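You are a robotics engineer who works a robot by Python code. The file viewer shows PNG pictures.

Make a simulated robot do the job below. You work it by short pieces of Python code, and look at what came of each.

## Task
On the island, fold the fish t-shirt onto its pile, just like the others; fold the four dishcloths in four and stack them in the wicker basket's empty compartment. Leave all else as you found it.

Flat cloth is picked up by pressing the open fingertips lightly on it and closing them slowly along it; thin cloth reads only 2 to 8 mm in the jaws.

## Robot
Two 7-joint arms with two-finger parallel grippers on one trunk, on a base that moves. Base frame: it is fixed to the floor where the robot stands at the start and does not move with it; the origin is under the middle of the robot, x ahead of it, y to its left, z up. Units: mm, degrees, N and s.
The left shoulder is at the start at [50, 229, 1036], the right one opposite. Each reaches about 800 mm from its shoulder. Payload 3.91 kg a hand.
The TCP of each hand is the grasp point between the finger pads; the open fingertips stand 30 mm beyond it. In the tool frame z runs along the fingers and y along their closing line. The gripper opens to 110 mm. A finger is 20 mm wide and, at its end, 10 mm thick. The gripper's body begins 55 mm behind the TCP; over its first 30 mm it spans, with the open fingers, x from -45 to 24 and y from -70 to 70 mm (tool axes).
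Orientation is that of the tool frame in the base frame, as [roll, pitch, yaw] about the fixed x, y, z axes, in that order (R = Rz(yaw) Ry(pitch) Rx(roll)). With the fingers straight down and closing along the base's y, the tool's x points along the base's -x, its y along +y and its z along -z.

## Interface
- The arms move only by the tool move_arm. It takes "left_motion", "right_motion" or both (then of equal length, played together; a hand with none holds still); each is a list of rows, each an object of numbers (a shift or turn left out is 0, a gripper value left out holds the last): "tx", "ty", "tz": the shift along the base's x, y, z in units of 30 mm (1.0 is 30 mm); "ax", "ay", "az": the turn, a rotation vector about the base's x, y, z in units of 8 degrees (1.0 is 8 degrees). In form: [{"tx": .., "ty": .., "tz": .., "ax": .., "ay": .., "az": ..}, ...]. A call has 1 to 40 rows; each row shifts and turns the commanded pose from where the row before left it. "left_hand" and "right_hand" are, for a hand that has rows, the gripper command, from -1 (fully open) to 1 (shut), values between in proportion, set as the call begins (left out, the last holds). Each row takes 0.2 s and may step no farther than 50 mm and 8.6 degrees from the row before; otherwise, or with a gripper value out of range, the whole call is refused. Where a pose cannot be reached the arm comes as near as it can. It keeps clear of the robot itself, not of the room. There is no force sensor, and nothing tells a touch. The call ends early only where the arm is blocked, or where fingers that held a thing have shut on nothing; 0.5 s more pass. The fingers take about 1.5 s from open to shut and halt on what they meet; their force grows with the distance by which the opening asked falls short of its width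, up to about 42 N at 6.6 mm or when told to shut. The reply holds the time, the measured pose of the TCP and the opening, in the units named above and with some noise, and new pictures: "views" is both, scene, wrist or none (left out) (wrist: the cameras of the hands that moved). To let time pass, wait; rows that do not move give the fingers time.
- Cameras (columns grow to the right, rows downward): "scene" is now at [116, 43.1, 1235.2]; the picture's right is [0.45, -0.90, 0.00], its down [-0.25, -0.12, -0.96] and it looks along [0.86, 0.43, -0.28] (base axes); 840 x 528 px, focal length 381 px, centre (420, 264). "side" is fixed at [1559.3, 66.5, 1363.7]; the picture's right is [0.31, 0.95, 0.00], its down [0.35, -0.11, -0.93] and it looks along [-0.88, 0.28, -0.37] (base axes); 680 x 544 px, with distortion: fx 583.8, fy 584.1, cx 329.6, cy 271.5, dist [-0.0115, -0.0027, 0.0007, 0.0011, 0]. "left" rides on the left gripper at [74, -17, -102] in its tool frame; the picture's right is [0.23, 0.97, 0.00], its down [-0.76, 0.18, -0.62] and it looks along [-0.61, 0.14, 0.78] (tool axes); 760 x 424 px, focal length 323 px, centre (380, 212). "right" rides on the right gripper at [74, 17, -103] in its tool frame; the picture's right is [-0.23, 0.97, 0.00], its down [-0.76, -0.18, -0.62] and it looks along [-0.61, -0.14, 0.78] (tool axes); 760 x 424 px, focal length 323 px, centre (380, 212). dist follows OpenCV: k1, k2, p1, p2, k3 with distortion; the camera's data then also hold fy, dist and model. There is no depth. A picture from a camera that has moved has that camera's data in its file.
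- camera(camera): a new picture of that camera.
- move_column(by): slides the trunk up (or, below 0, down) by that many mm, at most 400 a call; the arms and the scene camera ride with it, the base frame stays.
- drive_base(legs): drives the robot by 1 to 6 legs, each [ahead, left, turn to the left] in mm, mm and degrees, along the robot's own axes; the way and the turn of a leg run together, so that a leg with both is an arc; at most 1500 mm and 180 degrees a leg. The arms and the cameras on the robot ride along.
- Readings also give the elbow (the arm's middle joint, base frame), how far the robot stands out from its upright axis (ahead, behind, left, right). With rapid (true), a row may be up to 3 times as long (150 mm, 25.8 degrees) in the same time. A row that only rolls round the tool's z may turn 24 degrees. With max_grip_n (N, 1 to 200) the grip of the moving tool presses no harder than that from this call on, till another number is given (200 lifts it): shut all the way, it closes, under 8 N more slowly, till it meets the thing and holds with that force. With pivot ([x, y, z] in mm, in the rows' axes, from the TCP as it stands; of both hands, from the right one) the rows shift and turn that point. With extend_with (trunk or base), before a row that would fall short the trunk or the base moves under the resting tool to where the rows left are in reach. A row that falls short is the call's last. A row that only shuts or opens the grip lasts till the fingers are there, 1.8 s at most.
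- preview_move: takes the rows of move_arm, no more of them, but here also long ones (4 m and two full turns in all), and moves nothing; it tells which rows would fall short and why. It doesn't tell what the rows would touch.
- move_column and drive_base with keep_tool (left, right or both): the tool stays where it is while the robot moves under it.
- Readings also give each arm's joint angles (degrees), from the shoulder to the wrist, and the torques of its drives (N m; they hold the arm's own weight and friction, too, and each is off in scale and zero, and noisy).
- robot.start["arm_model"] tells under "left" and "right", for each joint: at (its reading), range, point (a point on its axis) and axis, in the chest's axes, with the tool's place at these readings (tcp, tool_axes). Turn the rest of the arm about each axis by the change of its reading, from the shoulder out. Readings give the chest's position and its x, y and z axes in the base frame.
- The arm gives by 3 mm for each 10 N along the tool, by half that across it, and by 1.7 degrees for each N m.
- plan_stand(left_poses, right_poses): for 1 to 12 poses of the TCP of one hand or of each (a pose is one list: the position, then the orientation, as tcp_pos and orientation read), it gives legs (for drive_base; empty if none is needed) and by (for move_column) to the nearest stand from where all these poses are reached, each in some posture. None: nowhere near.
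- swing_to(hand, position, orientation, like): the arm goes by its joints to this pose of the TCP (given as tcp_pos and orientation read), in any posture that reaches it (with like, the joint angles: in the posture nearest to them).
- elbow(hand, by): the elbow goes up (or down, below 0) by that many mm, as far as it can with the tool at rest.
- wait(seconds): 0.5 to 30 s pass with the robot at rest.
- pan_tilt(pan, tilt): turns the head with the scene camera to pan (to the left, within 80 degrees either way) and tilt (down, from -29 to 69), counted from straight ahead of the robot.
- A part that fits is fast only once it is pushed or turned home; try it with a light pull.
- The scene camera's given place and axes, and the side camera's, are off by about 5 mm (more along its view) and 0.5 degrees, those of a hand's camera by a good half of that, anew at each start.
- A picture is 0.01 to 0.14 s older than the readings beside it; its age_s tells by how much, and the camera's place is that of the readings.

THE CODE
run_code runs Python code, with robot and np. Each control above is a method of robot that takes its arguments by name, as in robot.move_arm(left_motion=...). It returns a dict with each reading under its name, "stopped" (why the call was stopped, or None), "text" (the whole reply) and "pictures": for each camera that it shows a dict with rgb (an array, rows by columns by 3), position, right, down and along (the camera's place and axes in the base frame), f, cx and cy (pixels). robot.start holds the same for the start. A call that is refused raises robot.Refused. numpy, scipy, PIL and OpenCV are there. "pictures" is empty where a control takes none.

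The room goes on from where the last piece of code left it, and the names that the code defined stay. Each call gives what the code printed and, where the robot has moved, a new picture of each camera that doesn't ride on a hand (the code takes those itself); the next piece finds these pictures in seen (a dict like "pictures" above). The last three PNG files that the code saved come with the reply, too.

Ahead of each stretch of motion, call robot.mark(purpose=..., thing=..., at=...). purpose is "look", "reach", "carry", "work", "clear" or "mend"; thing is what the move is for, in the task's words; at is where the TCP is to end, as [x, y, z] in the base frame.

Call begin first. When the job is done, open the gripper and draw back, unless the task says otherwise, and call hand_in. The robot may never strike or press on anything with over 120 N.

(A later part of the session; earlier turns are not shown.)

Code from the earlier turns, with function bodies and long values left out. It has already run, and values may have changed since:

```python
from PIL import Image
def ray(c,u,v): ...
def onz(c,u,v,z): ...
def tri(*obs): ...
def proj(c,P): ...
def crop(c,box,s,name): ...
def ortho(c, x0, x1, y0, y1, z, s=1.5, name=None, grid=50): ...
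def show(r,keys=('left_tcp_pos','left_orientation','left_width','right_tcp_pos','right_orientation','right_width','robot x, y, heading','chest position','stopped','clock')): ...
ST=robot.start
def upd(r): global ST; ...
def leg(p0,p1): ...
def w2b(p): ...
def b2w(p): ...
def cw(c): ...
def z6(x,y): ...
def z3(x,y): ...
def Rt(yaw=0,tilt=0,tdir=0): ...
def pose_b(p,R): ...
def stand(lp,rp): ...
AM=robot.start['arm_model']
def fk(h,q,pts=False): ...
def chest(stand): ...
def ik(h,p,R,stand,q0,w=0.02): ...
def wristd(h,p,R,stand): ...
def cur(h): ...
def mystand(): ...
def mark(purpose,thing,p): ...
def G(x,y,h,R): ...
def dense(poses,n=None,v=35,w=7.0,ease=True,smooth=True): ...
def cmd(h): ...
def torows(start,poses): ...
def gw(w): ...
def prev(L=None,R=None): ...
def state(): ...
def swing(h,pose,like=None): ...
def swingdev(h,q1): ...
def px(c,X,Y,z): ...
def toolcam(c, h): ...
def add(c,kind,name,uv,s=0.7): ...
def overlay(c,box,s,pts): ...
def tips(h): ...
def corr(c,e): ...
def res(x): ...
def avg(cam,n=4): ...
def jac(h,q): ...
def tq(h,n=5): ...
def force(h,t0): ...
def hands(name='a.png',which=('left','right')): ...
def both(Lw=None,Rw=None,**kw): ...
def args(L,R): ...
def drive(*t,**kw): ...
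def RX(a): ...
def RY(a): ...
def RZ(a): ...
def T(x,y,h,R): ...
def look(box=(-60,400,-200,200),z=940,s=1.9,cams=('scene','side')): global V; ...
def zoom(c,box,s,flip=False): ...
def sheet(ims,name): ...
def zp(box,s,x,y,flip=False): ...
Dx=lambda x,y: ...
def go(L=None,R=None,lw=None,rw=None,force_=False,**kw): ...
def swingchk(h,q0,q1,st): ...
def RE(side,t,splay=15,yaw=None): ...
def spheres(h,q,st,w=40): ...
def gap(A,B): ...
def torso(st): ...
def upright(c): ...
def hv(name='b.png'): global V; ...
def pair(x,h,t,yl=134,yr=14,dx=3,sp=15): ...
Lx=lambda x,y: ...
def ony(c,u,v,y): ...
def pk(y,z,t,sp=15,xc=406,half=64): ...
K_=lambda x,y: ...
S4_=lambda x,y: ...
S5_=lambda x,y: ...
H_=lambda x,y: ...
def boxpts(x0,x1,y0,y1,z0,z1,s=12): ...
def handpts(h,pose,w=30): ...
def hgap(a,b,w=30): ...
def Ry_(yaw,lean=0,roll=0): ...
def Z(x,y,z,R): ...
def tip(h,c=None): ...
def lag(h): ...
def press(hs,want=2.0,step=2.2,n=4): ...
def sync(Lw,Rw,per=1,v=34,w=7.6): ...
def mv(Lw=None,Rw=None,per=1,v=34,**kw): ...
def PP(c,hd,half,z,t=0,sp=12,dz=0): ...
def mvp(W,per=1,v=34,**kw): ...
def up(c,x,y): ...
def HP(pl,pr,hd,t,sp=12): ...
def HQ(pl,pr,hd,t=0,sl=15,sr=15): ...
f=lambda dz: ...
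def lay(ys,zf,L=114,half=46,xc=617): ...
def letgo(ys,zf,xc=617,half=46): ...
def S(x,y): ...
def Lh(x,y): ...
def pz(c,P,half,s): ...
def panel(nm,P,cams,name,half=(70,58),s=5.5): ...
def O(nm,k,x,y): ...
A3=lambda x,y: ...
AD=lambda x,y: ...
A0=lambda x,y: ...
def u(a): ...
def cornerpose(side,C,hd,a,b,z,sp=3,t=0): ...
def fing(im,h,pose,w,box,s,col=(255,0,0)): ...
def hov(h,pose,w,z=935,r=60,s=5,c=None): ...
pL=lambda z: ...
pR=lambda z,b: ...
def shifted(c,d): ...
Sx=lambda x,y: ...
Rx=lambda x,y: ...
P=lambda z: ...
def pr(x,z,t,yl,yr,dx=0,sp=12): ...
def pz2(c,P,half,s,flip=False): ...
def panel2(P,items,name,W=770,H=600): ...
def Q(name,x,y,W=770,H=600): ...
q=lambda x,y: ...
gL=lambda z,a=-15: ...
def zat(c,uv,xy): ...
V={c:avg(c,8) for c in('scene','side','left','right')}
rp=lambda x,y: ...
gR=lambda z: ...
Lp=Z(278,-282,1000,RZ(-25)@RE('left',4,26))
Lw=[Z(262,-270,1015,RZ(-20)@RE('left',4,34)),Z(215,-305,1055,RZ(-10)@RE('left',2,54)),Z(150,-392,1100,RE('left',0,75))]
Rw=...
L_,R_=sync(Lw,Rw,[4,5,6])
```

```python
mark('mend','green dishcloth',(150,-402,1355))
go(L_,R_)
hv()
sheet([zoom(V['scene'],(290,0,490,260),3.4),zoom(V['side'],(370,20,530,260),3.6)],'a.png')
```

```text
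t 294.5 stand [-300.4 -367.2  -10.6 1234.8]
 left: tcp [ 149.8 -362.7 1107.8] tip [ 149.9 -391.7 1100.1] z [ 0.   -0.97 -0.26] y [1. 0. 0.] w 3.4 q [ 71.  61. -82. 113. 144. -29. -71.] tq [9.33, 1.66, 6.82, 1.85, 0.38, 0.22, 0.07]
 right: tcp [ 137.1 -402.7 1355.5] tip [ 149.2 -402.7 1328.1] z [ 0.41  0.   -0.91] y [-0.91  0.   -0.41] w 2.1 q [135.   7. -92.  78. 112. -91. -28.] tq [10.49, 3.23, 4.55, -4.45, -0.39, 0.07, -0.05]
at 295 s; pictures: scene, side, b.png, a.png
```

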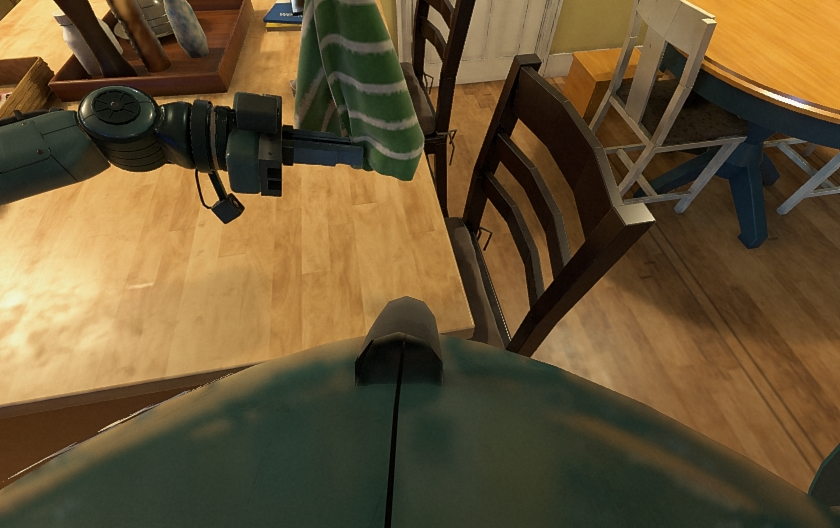

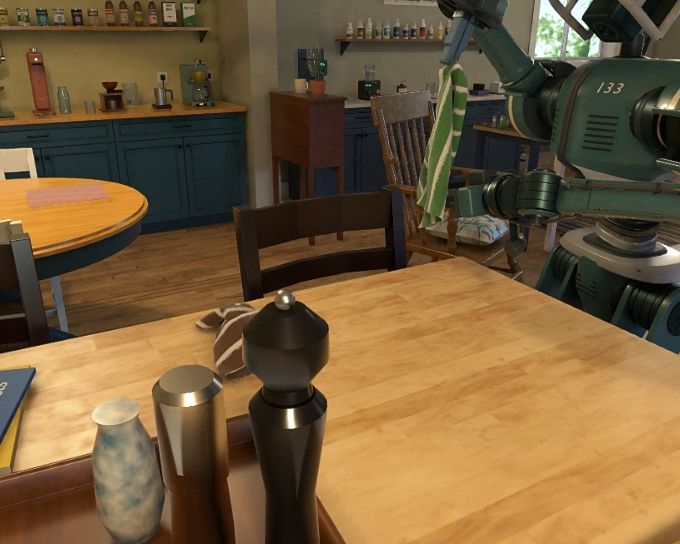

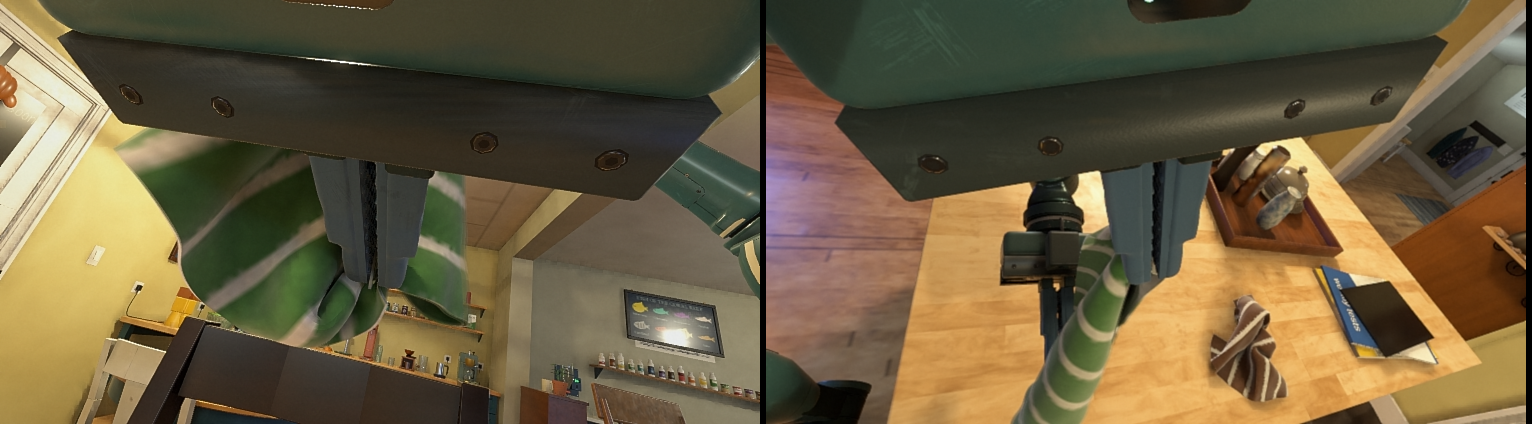

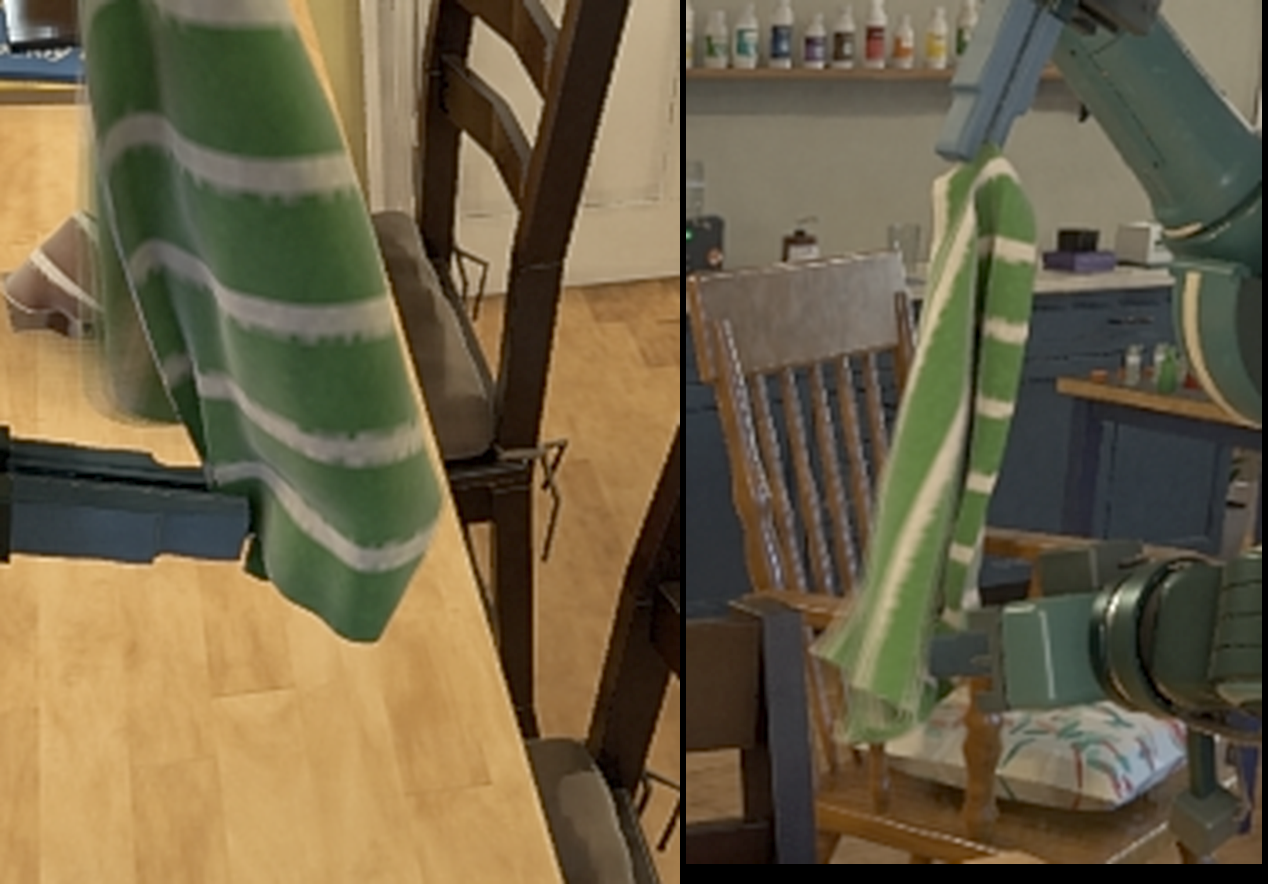

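```python
go(lw=18)
hv()
sheet([zoom(V['scene'],(290,0,490,260),3.4),zoom(V['side'],(370,20,530,290),3.3)],'a.png')
```

```text
t 297.1 stand [-300.4 -367.2  -10.6 1234.9]
 left: tcp [ 149.4 -362.8 1107.8] tip [ 149.4 -391.7 1100. ] z [-0.   -0.97 -0.26] y [ 1. -0.  0.] w 18.3 q [ 71.  61. -82. 113. 144. -29. -71.] tq [9.68, 1.65, 6.59, 1.72, 0.43, 0.33, 0.06]
 right: tcp [ 137.6 -402.8 1355.7] tip [ 149.7 -402.7 1328.3] z [ 0.41  0.   -0.91] y [-0.91  0.   -0.41] w 2.1 q [135.   7. -92.  78. 112. -91. -28.] tq [10.92, 3.45, 4.3, -4.35, -0.43, 0.12, -0.04]
at 298 s; pictures: scene, side, b.png, a.png
```

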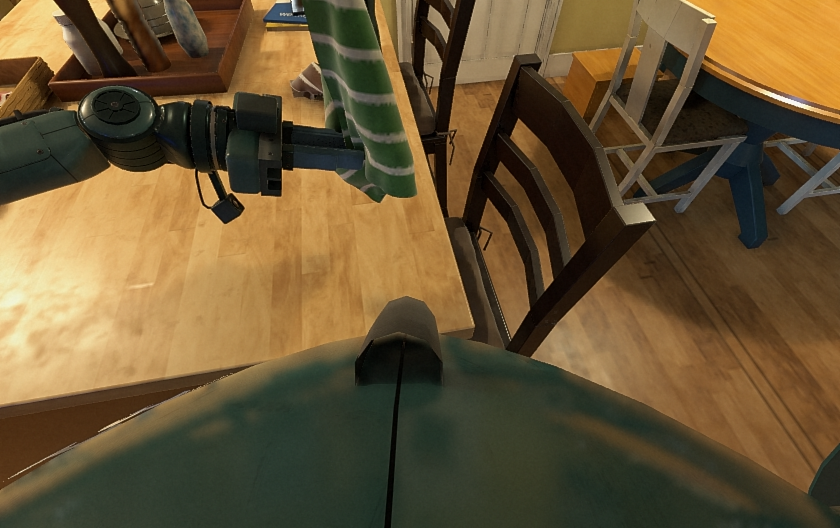

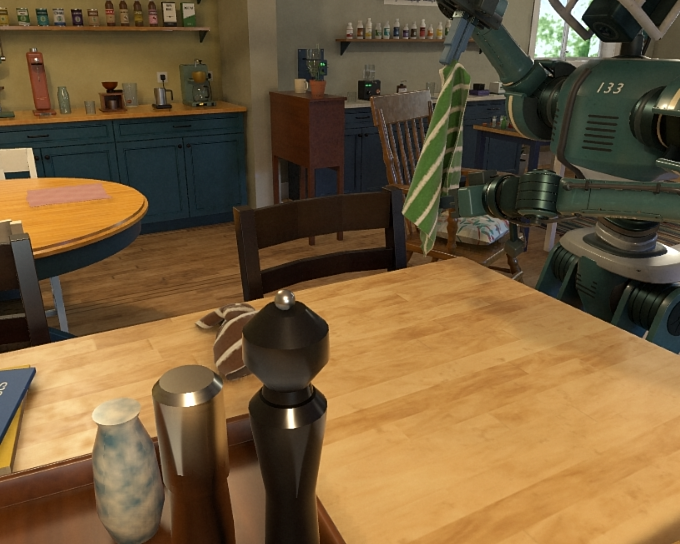

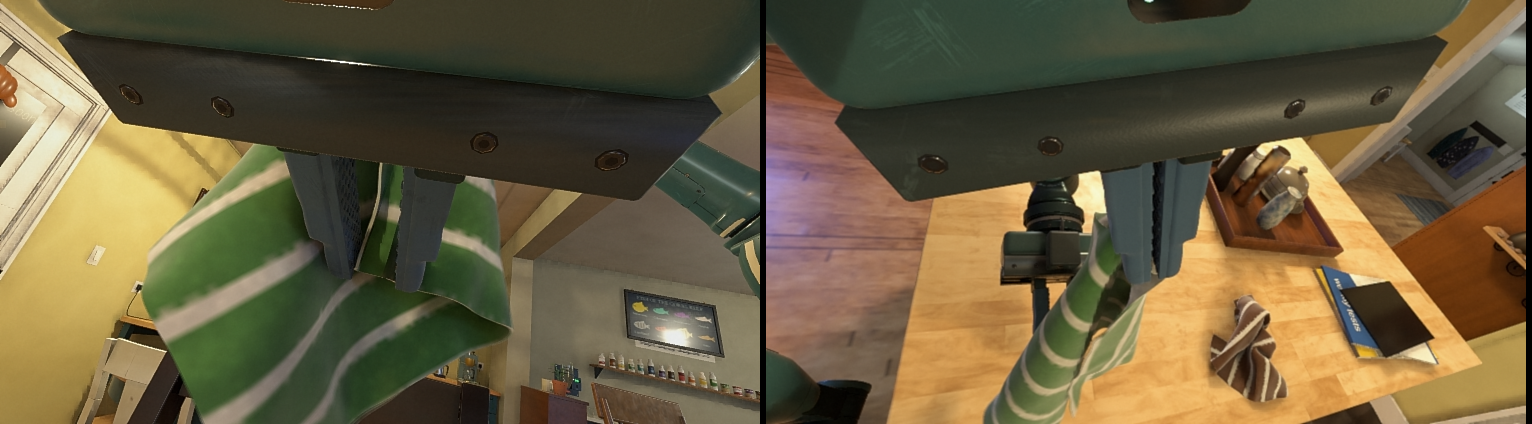

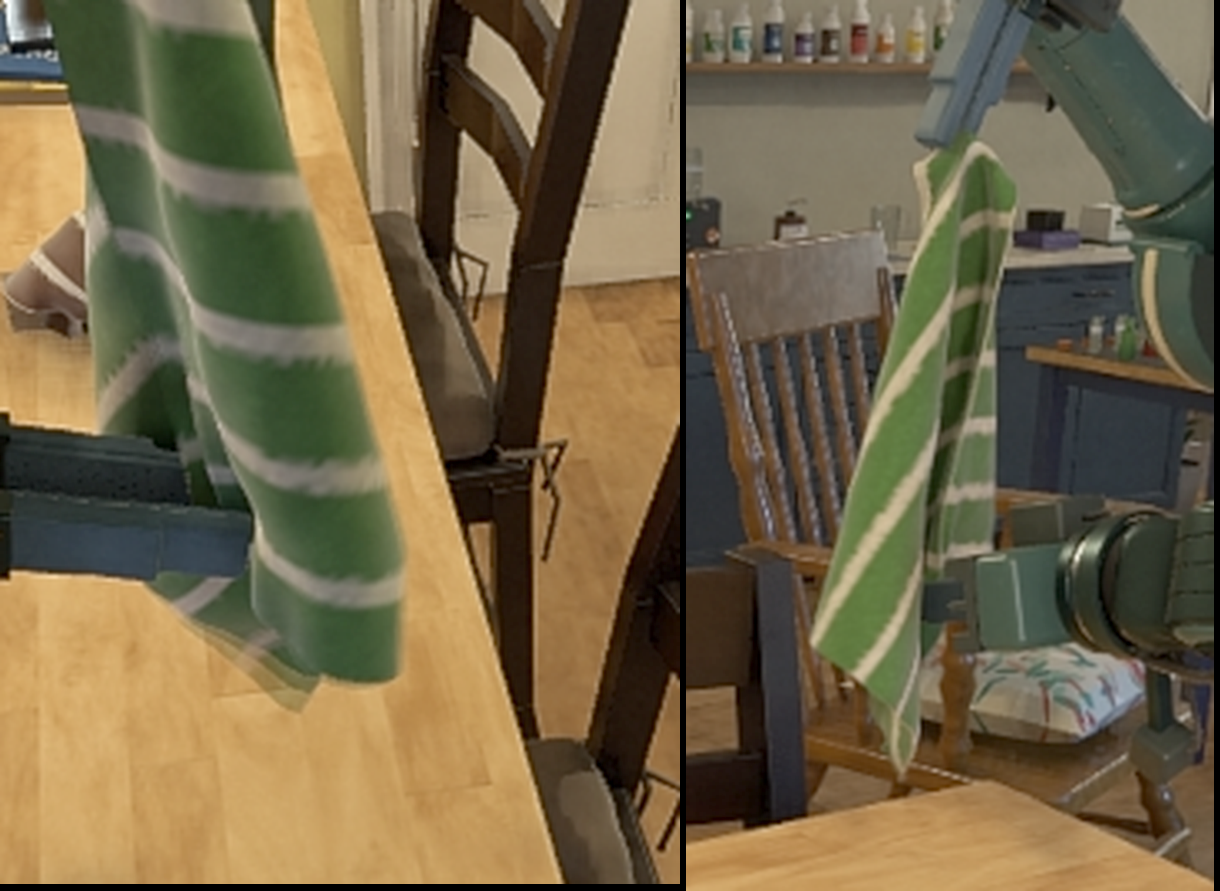

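```python
V['left']=avg('left',2);V['scene']=avg('scene',2)
sheet([zoom(V['left'],(290,140,530,350),4,True),zoom(V['scene'],(310,100,400,200),7)],'a.png')
p,R=cur('left')
def intool(c,uv,p,R,y):
    o,d=ray(c,*uv);o=R.T@(o-p);d=R.T@d;return (o+d*(y-o[1])/d[1]).round(1)
for y in(9,6,3,0): print(y,intool(V['left'],(759-356,423-272),p,R,y))
```

```text
9 [ 9.5  9.  25.4]
6 [17.   6.  10.2]
3 [24.5  3.  -5. ]
0 [ 32.1  -0.  -20.2]
at 299 s; pictures: a.png
```

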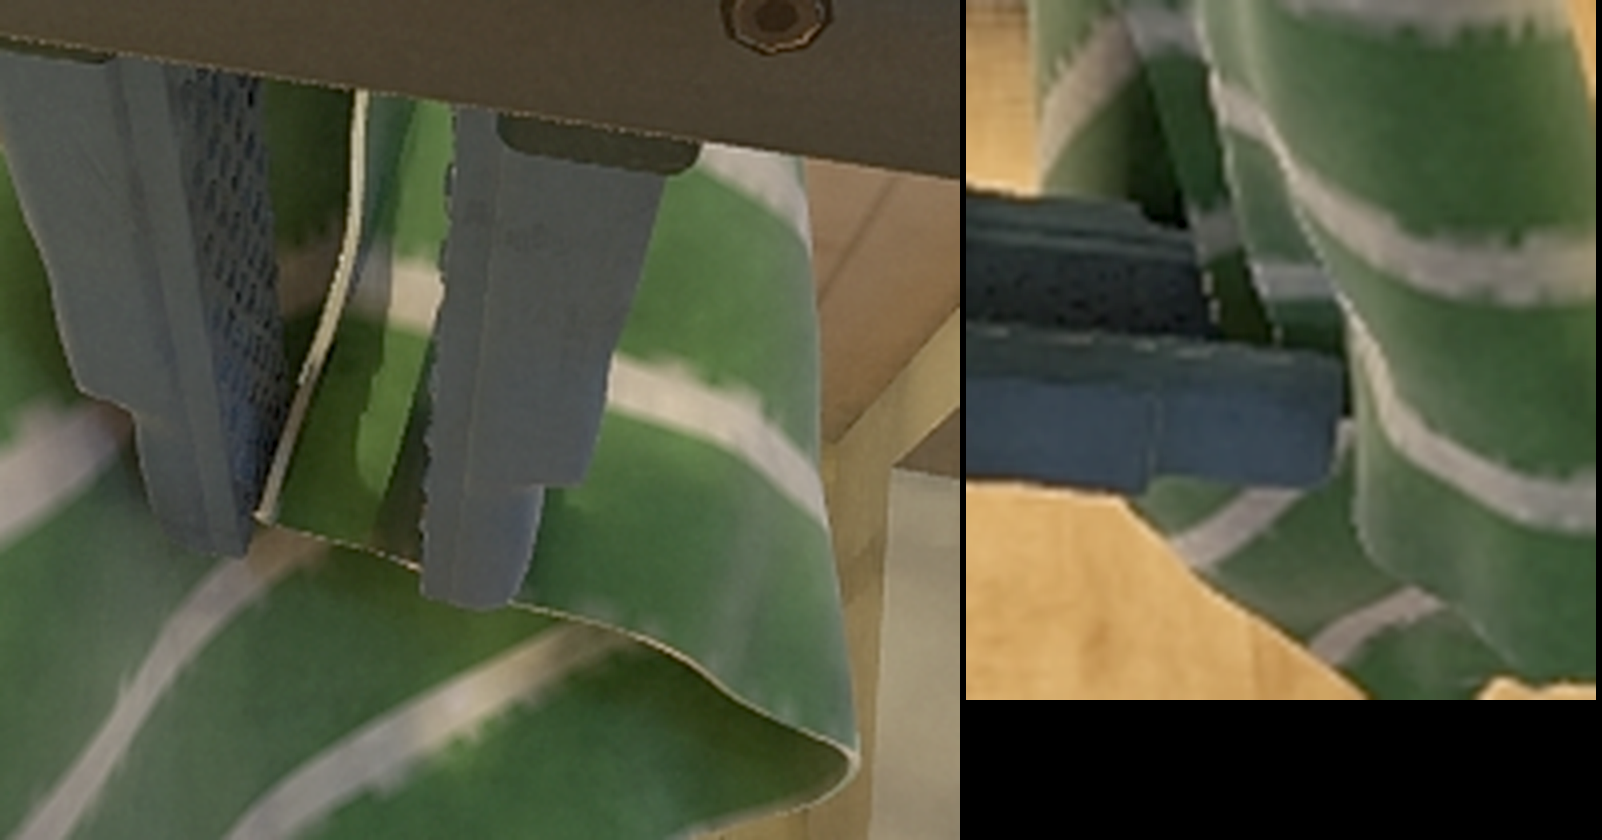

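```python
mark('mend','green dishcloth',(150,-365,1106))
go([Z(150,-395,1099,RE('left',0,75))],lw=0)
if ST['left_width']>4: go(lw=0,quiet=True)
print(ST['left_width'])
Lw=[Z(135,-330,1125,RE('left',3,58)),Z(95,-262,1195,RE('left',7,32)),PP((62,-375),0,121,1265,10,12)[0]]
Rw=[Z(135,-430,1322,RE('right',21,3)),Z(95,-470,1292,RE('right',15,8)),PP((62,-375),0,121,1265,10,12)[1]]
L_,R_=sync(Lw,Rw,[3,4,4]);print([hgap(a,b) for a,b in zip(L_,R_)],[round(np.linalg.norm(tip('left',a)-tip('right',b))) for a,b in zip(L_,R_)])
prev(L_,R_)
V['left']=avg('left',2);sheet([zoom(V['left'],(290,140,530,350),4,True)],'a.png')
```

```text
t 299.8 stand [-300.5 -367.3  -10.6 1234.9]
 left: tcp [ 149.9 -366.5 1106.8] tip [ 149.8 -395.5 1099.1] z [-0.   -0.97 -0.26] y [ 1. -0.  0.] w 8.2 q [ 71.  60. -82. 113. 144. -29. -70.] tq [9.42, 1.24, 6.81, 1.14, 0.5, 0.23, -0.01]
 right: tcp [ 137.6 -402.8 1355.6] tip [ 149.7 -402.7 1328.2] z [ 0.41  0.   -0.91] y [-0.91  0.   -0.41] w 2.1 q [135.   7. -92.  78. 112. -91. -28.] tq [11.06, 3.63, 4.2, -4.16, -0.45, 0.15, -0.03]
8.2
[167, 169, 174, 179, 189, 199, 199, 195, 193, 191, 189] [225, 222, 221, 221, 223, 227, 230, 231, 233, 237, 242]
PREVIEW every row is in reach
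at 300 s; pictures: scene, side, a.png
```

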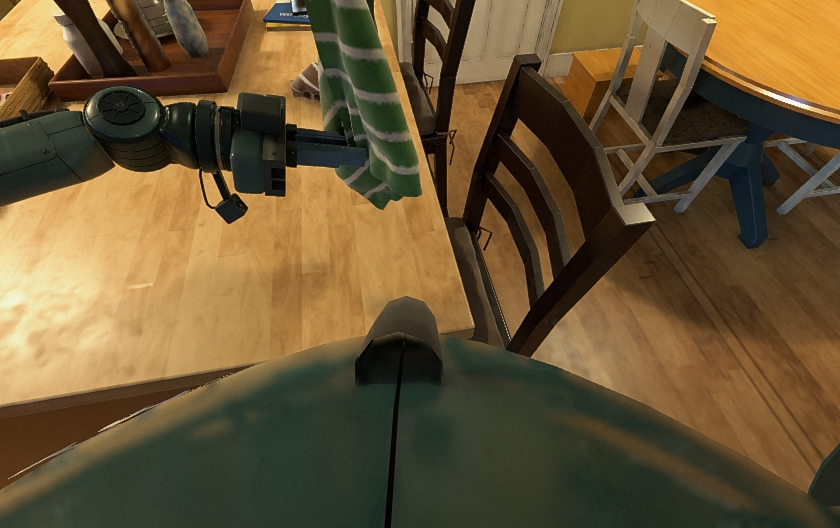

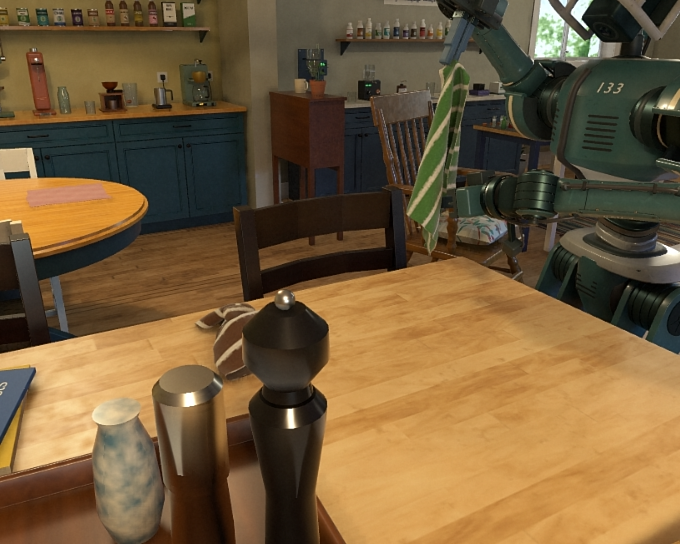

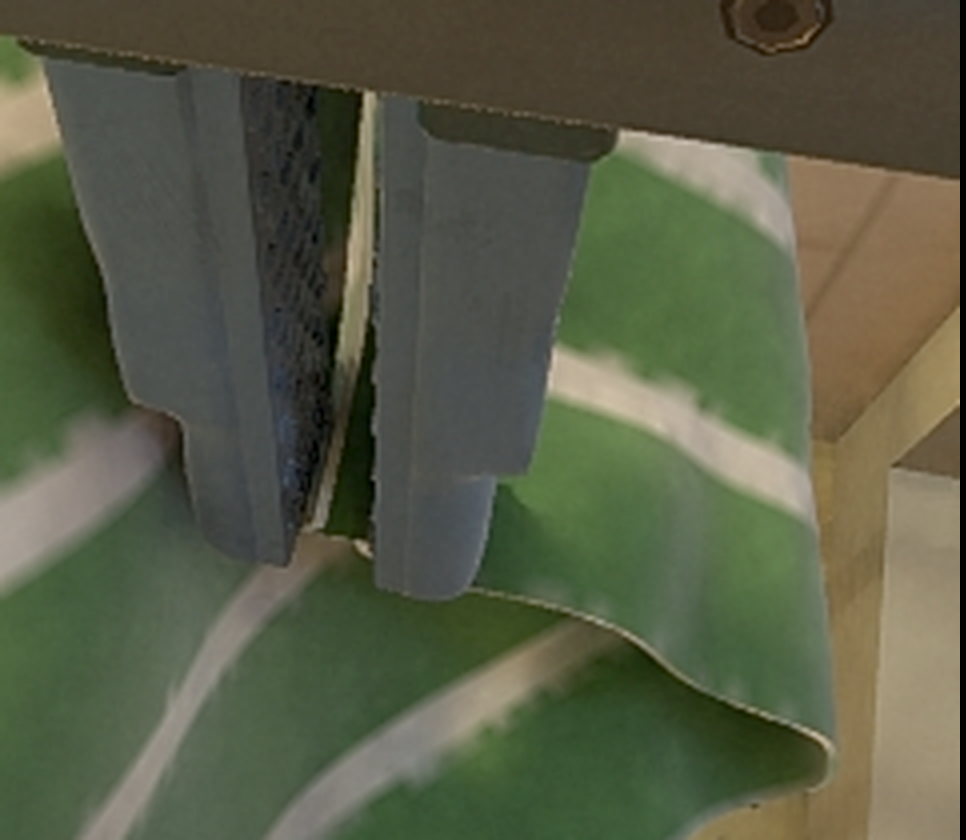

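```python
r=robot.camera(camera='left');print(r['text'][:600])
V['left']=avg('left',3);V['scene']=avg('scene',3)
sheet([zoom(V['left'],(335,215,425,305),9,True),zoom(V['scene'],(320,115,390,185),11)],'a.png')
```

```text
taken
at 300 s; pictures: a.png
```

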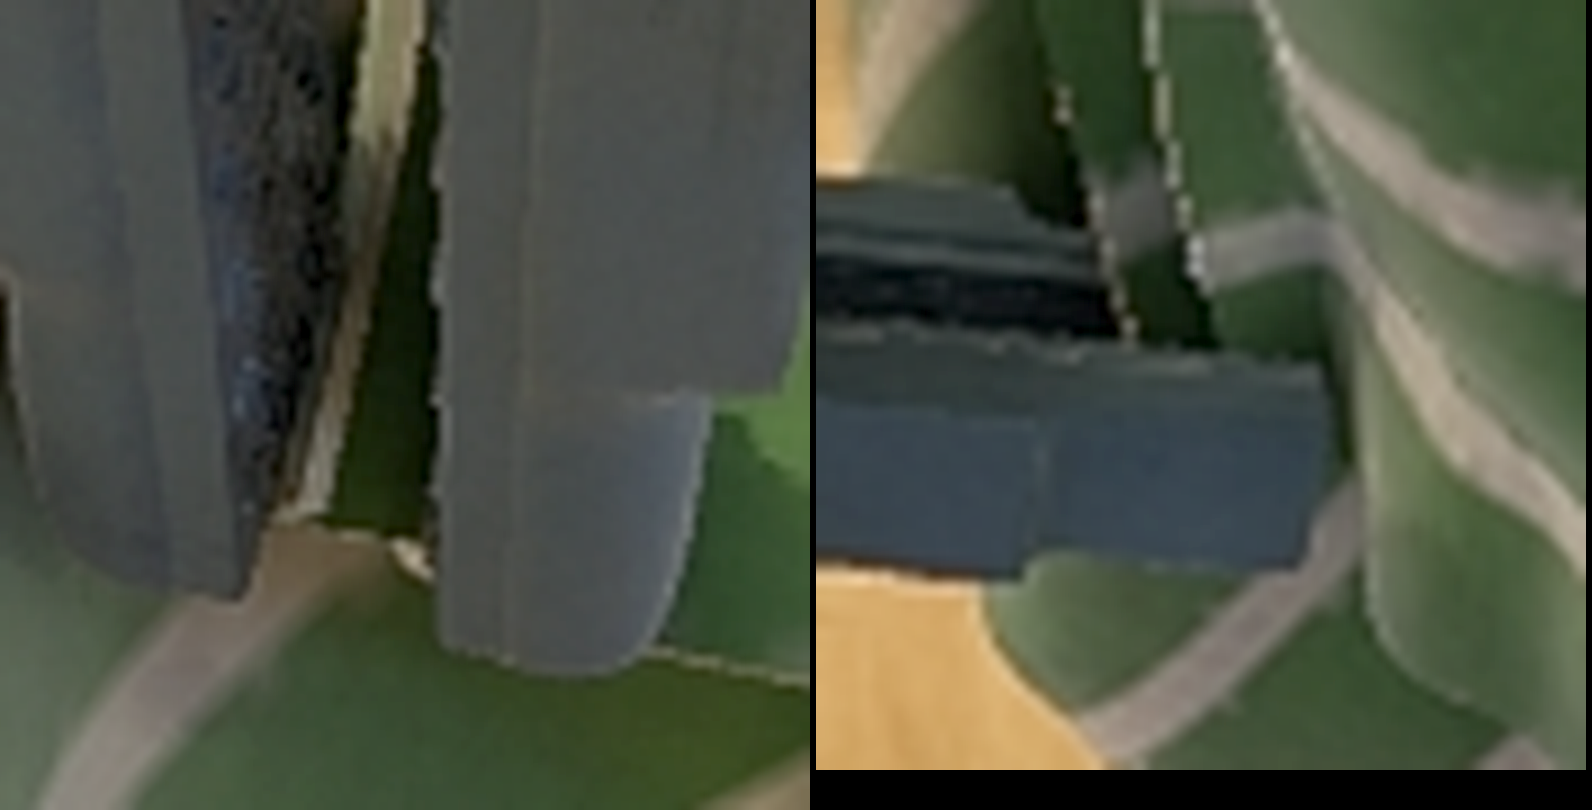

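```python
mark('work','green dishcloth',(57,-248,1294))
go(L_,R_)
hv()
```

```text
t 302.9 stand [-300.4 -367.2  -10.6 1236.1]
 left: tcp [  55.7 -248.3 1293.8] tip [  60.8 -254.5 1264.9] z [ 0.17 -0.2  -0.96] y [0.98 0.   0.17] w 8.2 q [127.  55. -81. 120. 122. -98.  -9.] tq [8.0, -2.81, 4.17, -3.11, -0.03, 0.12, 0.02]
 right: tcp [  56.5 -502.4 1294. ] tip [  61.6 -496.1 1265.1] z [ 0.17  0.21 -0.96] y [-0.98 -0.   -0.17] w 2.1 q [128.  35. -89. 105. 123. -87. -27.] tq [9.69, -0.45, 4.91, -3.69, -0.14, 0.07, -0.03]
at 303 s; pictures: scene, side, b.png
```

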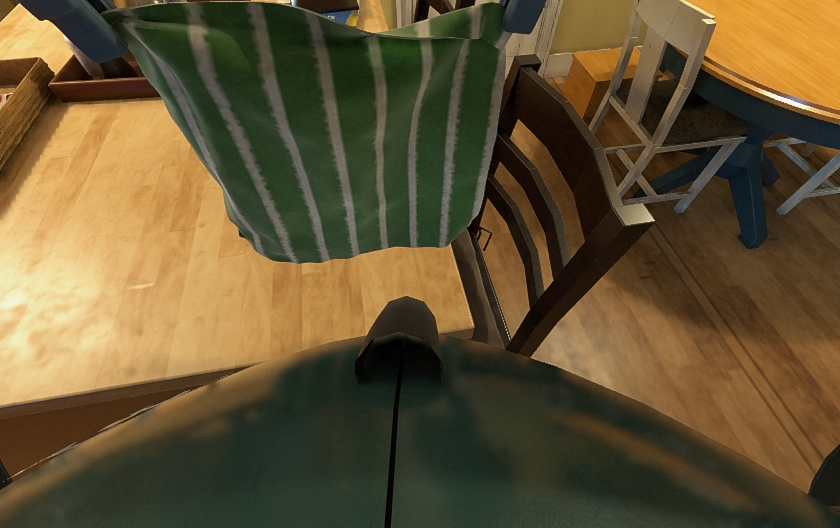

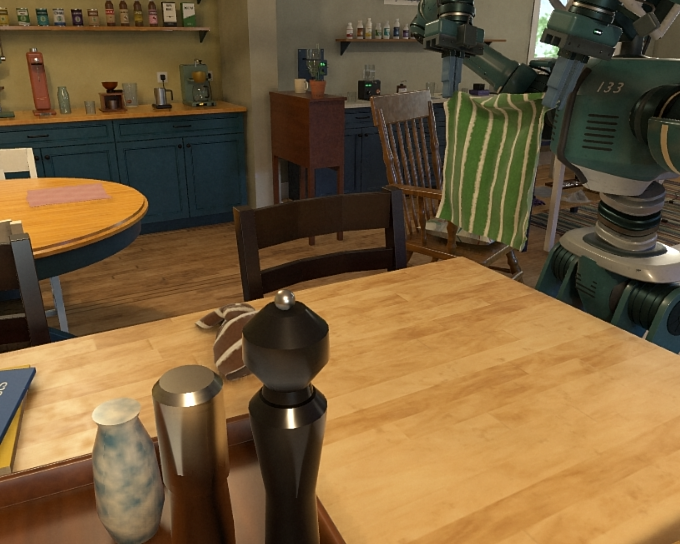

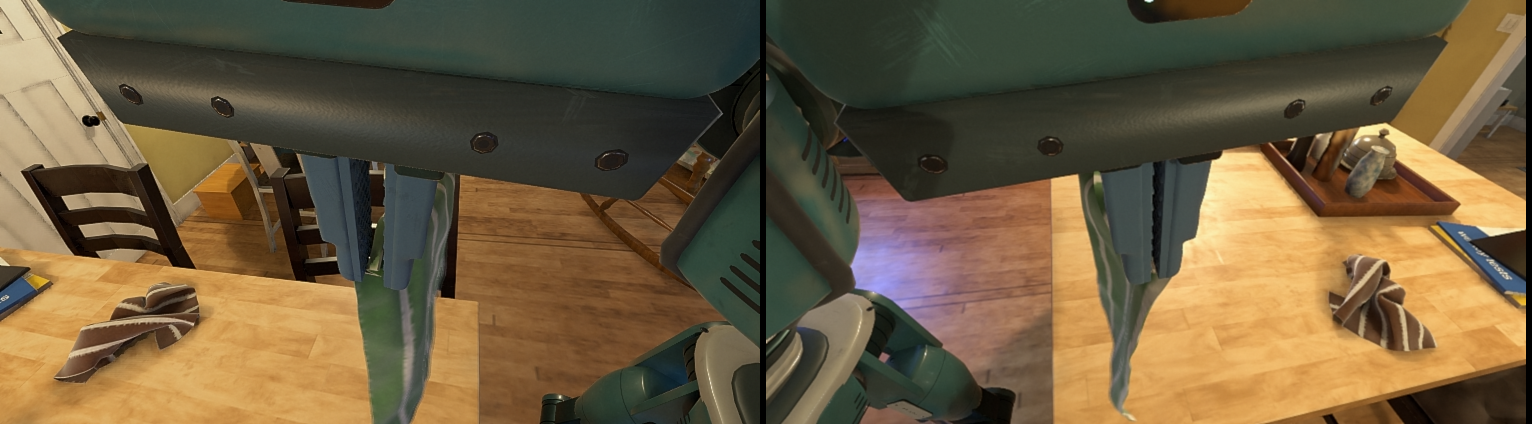

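```python
VH={c:avg(c,4) for c in('scene','side','left','right')}
sheet([zoom(VH['side'],(425,60,575,260),4.2),zoom(VH['left'],(310,160,480,424),3.2,True),zoom(VH['right'],(290,160,440,424),3.2,True)],'a.png')
sheet([zoom(VH['scene'],(60,0,560,280),3)],'b.png')
```

```text
at 306 s; pictures: a.png, b.png
```

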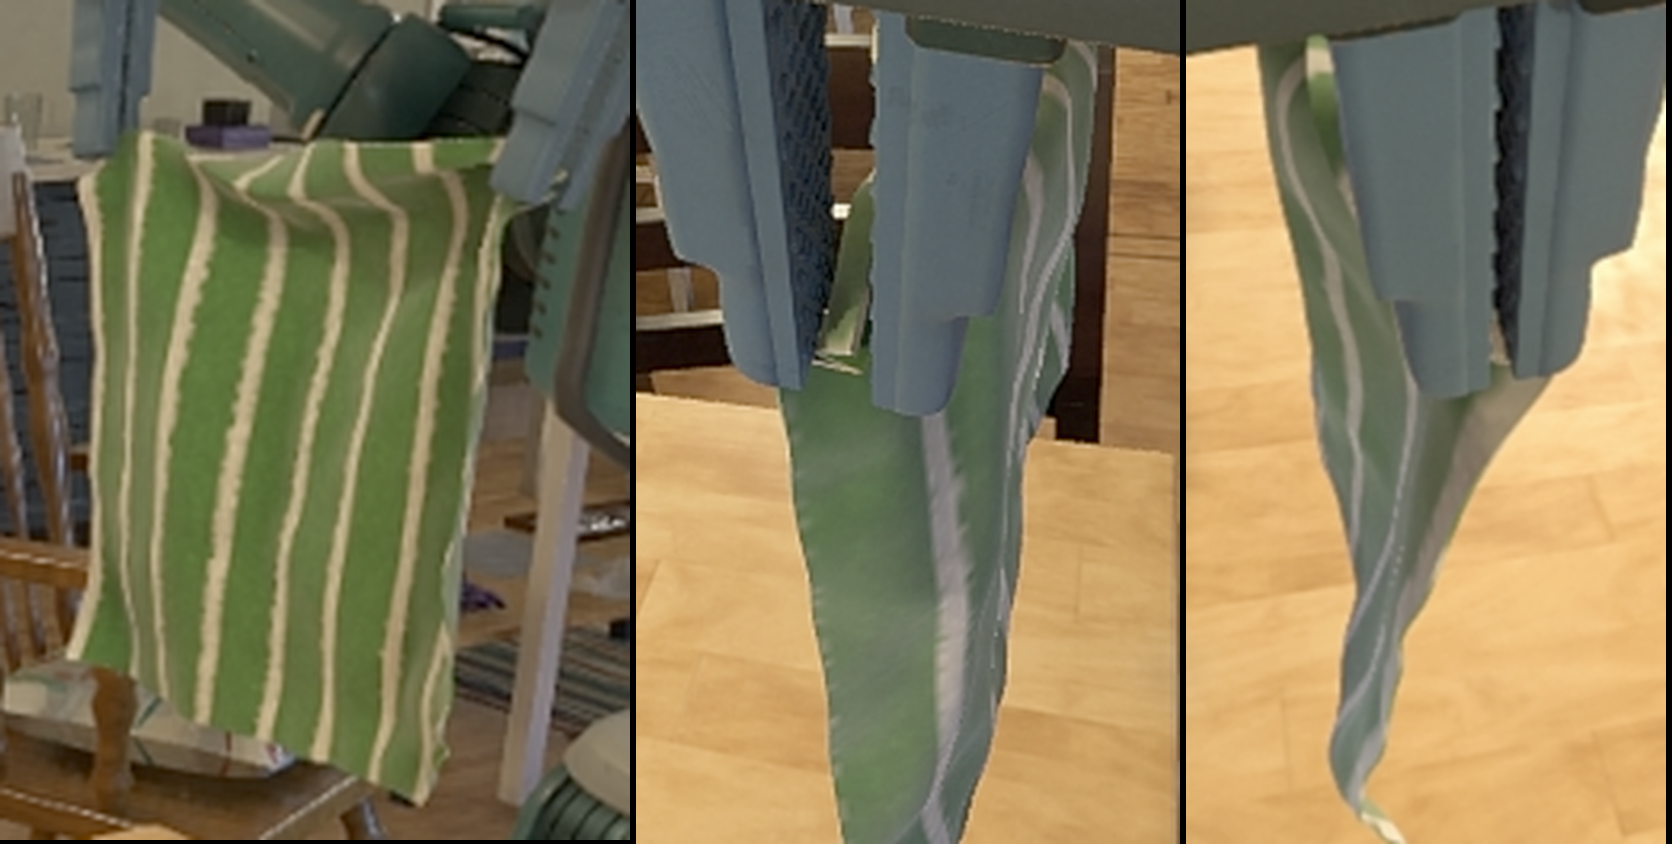

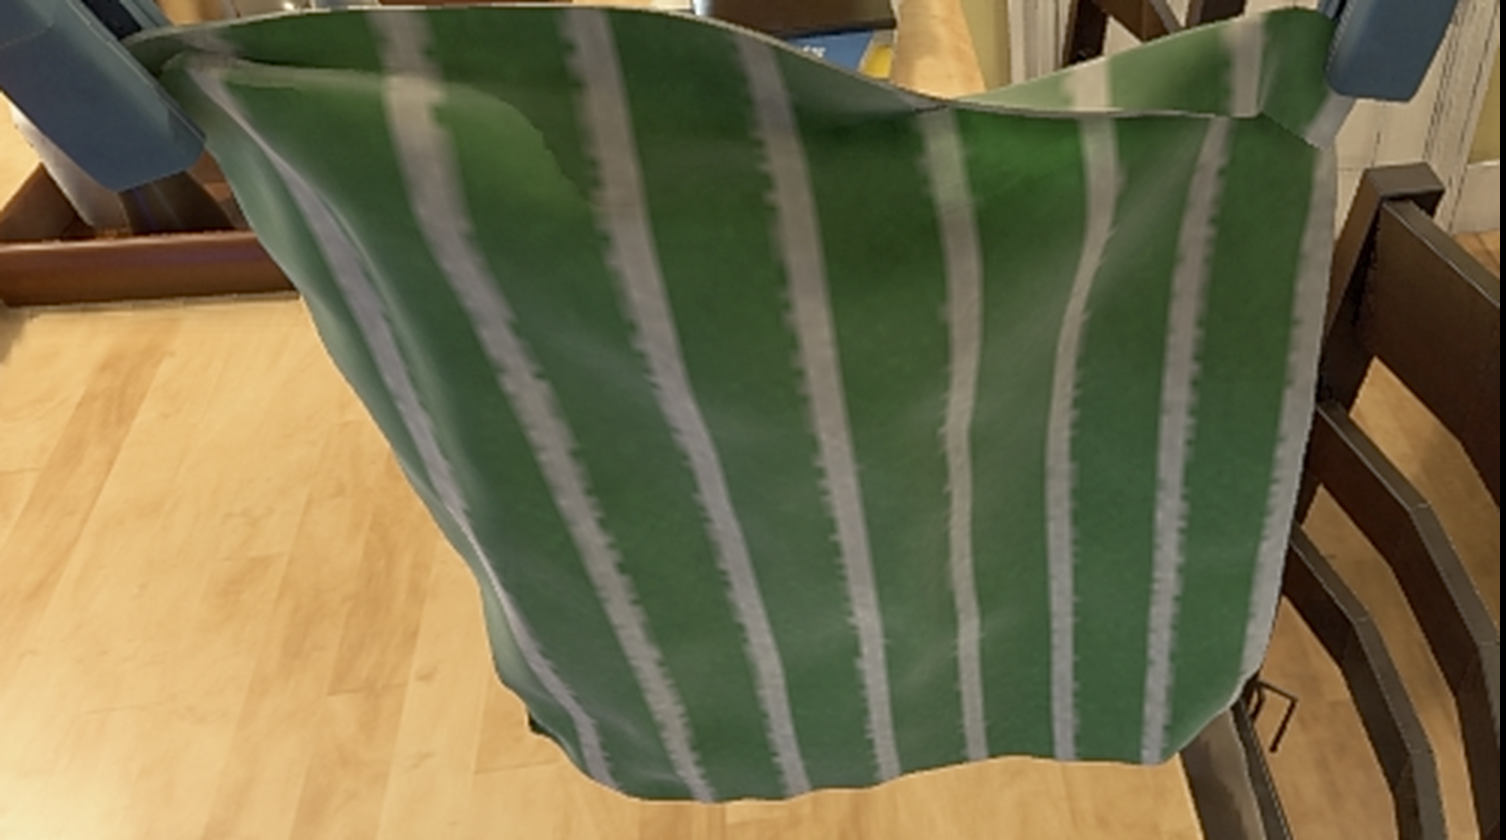

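```python
print('bottom L',tri((VH['scene'],236.2,242.2),(VH['side'],524,251.2)),'bottom R',tri((VH['scene'],479.5,224.5),(VH['side'],440.7,216.2)))
mark('carry','green dishcloth',(20,500,1294))
drive((-322,318,0));state()
```

```text
bottom L (array([ 101.1, -234.7, 1040.8]), [2.7, 2.7]) bottom R (array([  71.5, -504.8, 1034.5]), [8.6, 8.6])
stand (np.float64(-329.1), np.float64(303.3), 1.0, np.float64(1236.1)) None None
 left: tcp [  -2.7  489.4 1293.8] tip [   3.5  484.3 1264.9] z [ 0.2  -0.17 -0.96] y [0.97 0.19 0.17] w 8.4 q [127.  55. -81. 120. 122. -98.  -9.] tq [7.62, -3.42, 4.47, -2.94, -0.1, 0.21, 0.02]
 right: tcp [  47.8  240.3 1294.2] tip [  51.6  247.5 1265.3] z [ 0.13  0.24 -0.96] y [-0.97 -0.19 -0.17] w 2.1 q [128.  35. -89. 105. 123. -87. -27.] tq [10.25, -0.42, 4.97, -3.88, -0.13, 0.15, -0.06]
at 313 s; pictures: scene, side
```

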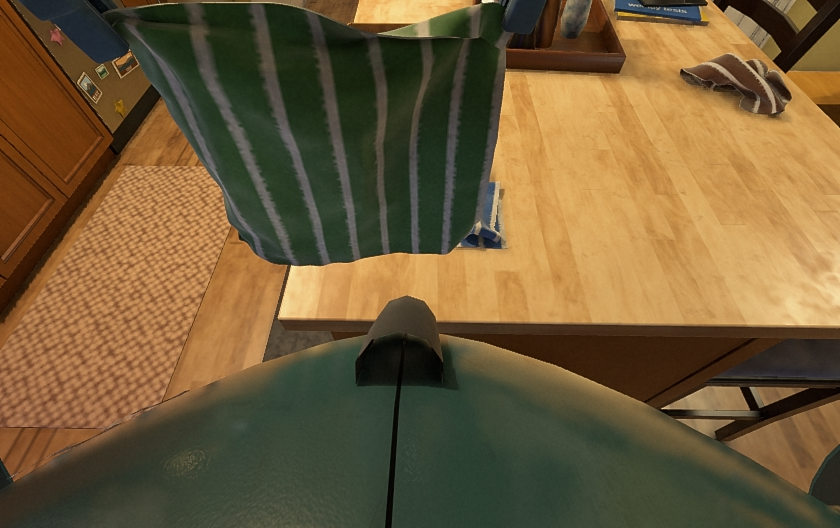

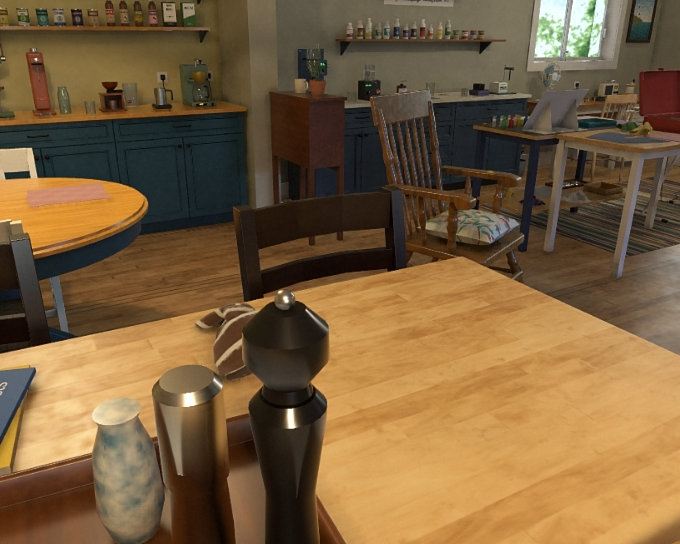

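```python
yc=320
mark('work','green dishcloth',(166,yc+130,1074))
W=[PP((-30,345),6,123,1228,8,12),PP((-50,yc+4),1,124,1160,4,12),PP((-10,yc),0,124,1110,3,12),PP((78,yc),0,124,1066,3,12),PP((168,yc),0,124,1045,4,12)]
mvp(W,[3,3,3,4,5])
hv()
Image.fromarray(np.hstack([ortho(V[c],-50,270,140,500,935,1.7,None,20) for c in('scene','left','right')])).save('a.png')
```

```text
t 316.7 stand [-3.2910e+02  3.0320e+02  1.0000e+00  1.2366e+03]
 left: tcp [ 165.7  449.7 1073.9] tip [ 167.7  443.4 1044.6] z [ 0.07 -0.21 -0.98] y [ 1.   -0.    0.07] w 8.2 q [ 98.  40. -96.  96. 100. -76. -37.] tq [12.89, 0.12, 6.63, -0.17, -0.04, 0.24, 0.09]
 right: tcp [ 166.1  190.5 1074.2] tip [ 168.2  196.7 1044.9] z [ 0.07  0.21 -0.98] y [-1.   -0.01 -0.07] w 2.1 q [ 105.   37. -106.   97.  104.  -70.  -33.] tq [13.77, 0.49, 6.36, -1.68, -0.11, 0.03, -0.03]
at 317 s; pictures: scene, side, b.png, a.png
```

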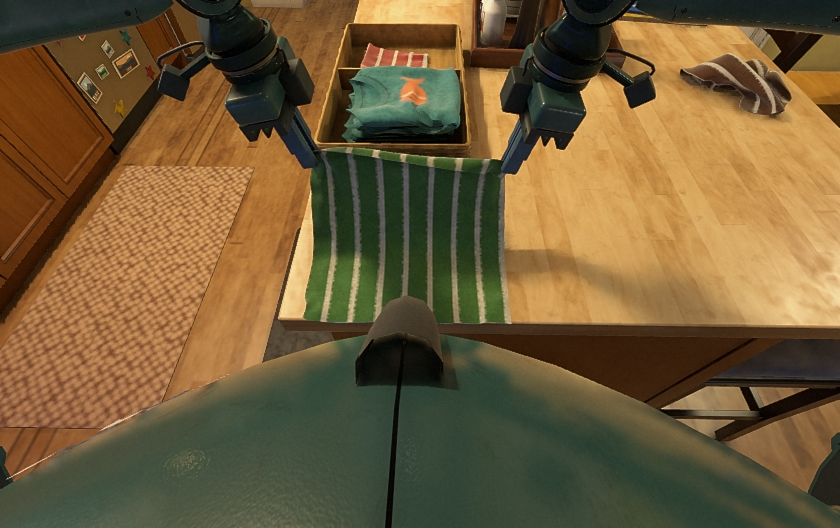

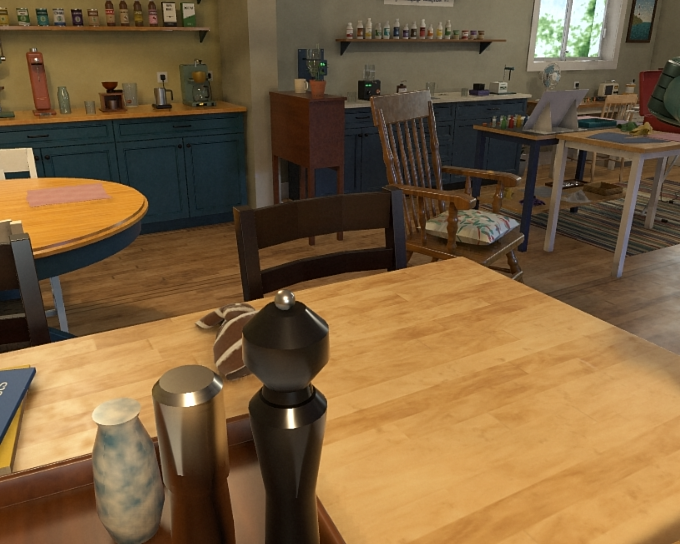

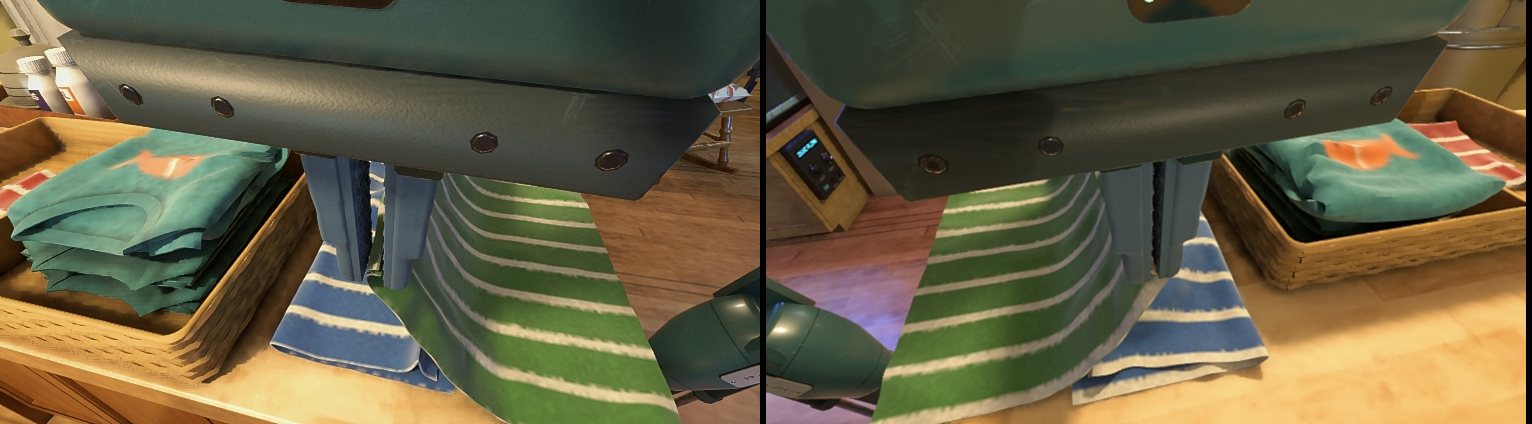

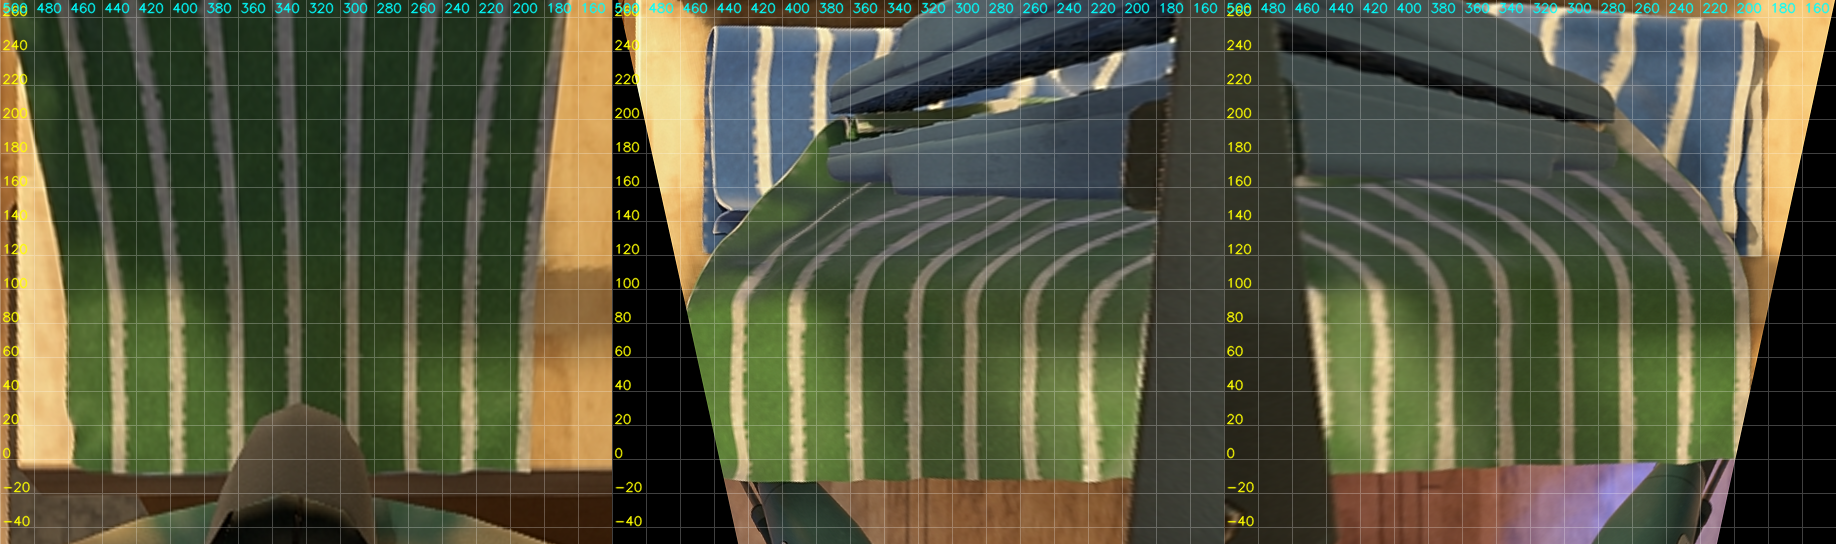

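```python
mark('work','green dishcloth',(3,453,984))
W=[pr(135,1034,7,444,197,4),pr(88,1015,11,445,197,9),pr(44,985,15,446,196,14),pr(12,956,17,447,196,17)]
mvp(W,[2,2,2,3])
hv()
Image.fromarray(np.hstack([ortho(V[c],-50,200,140,500,937,1.7,None,20) for c in('scene','left','right')])).save('a.png')
```

```text
t 319.4 stand [-3.2910e+02  3.0320e+02  1.0000e+00  1.2359e+03]
 left: tcp [  3.9 453.  984.2] tip [ 12.5 446.7 956.1] z [ 0.29 -0.21 -0.94] y [0.96 0.   0.29] w 8.4 q [  89.   56. -108.  140.   58.  -65.   -2.] tq [7.62, 0.23, 4.44, 1.71, -0.3, -0.03, 0.07]
 right: tcp [ 20.3 190.3 984.3] tip [ 28.8 196.5 956.2] z [ 0.28  0.21 -0.94] y [-0.96 -0.   -0.29] w 2.1 q [  99.   46. -118.  136.   60.  -60.    8.] tq [9.0, -0.75, 4.25, 0.72, -0.41, -0.15, 0.03]
at 320 s; pictures: scene, side, b.png, a.png
```

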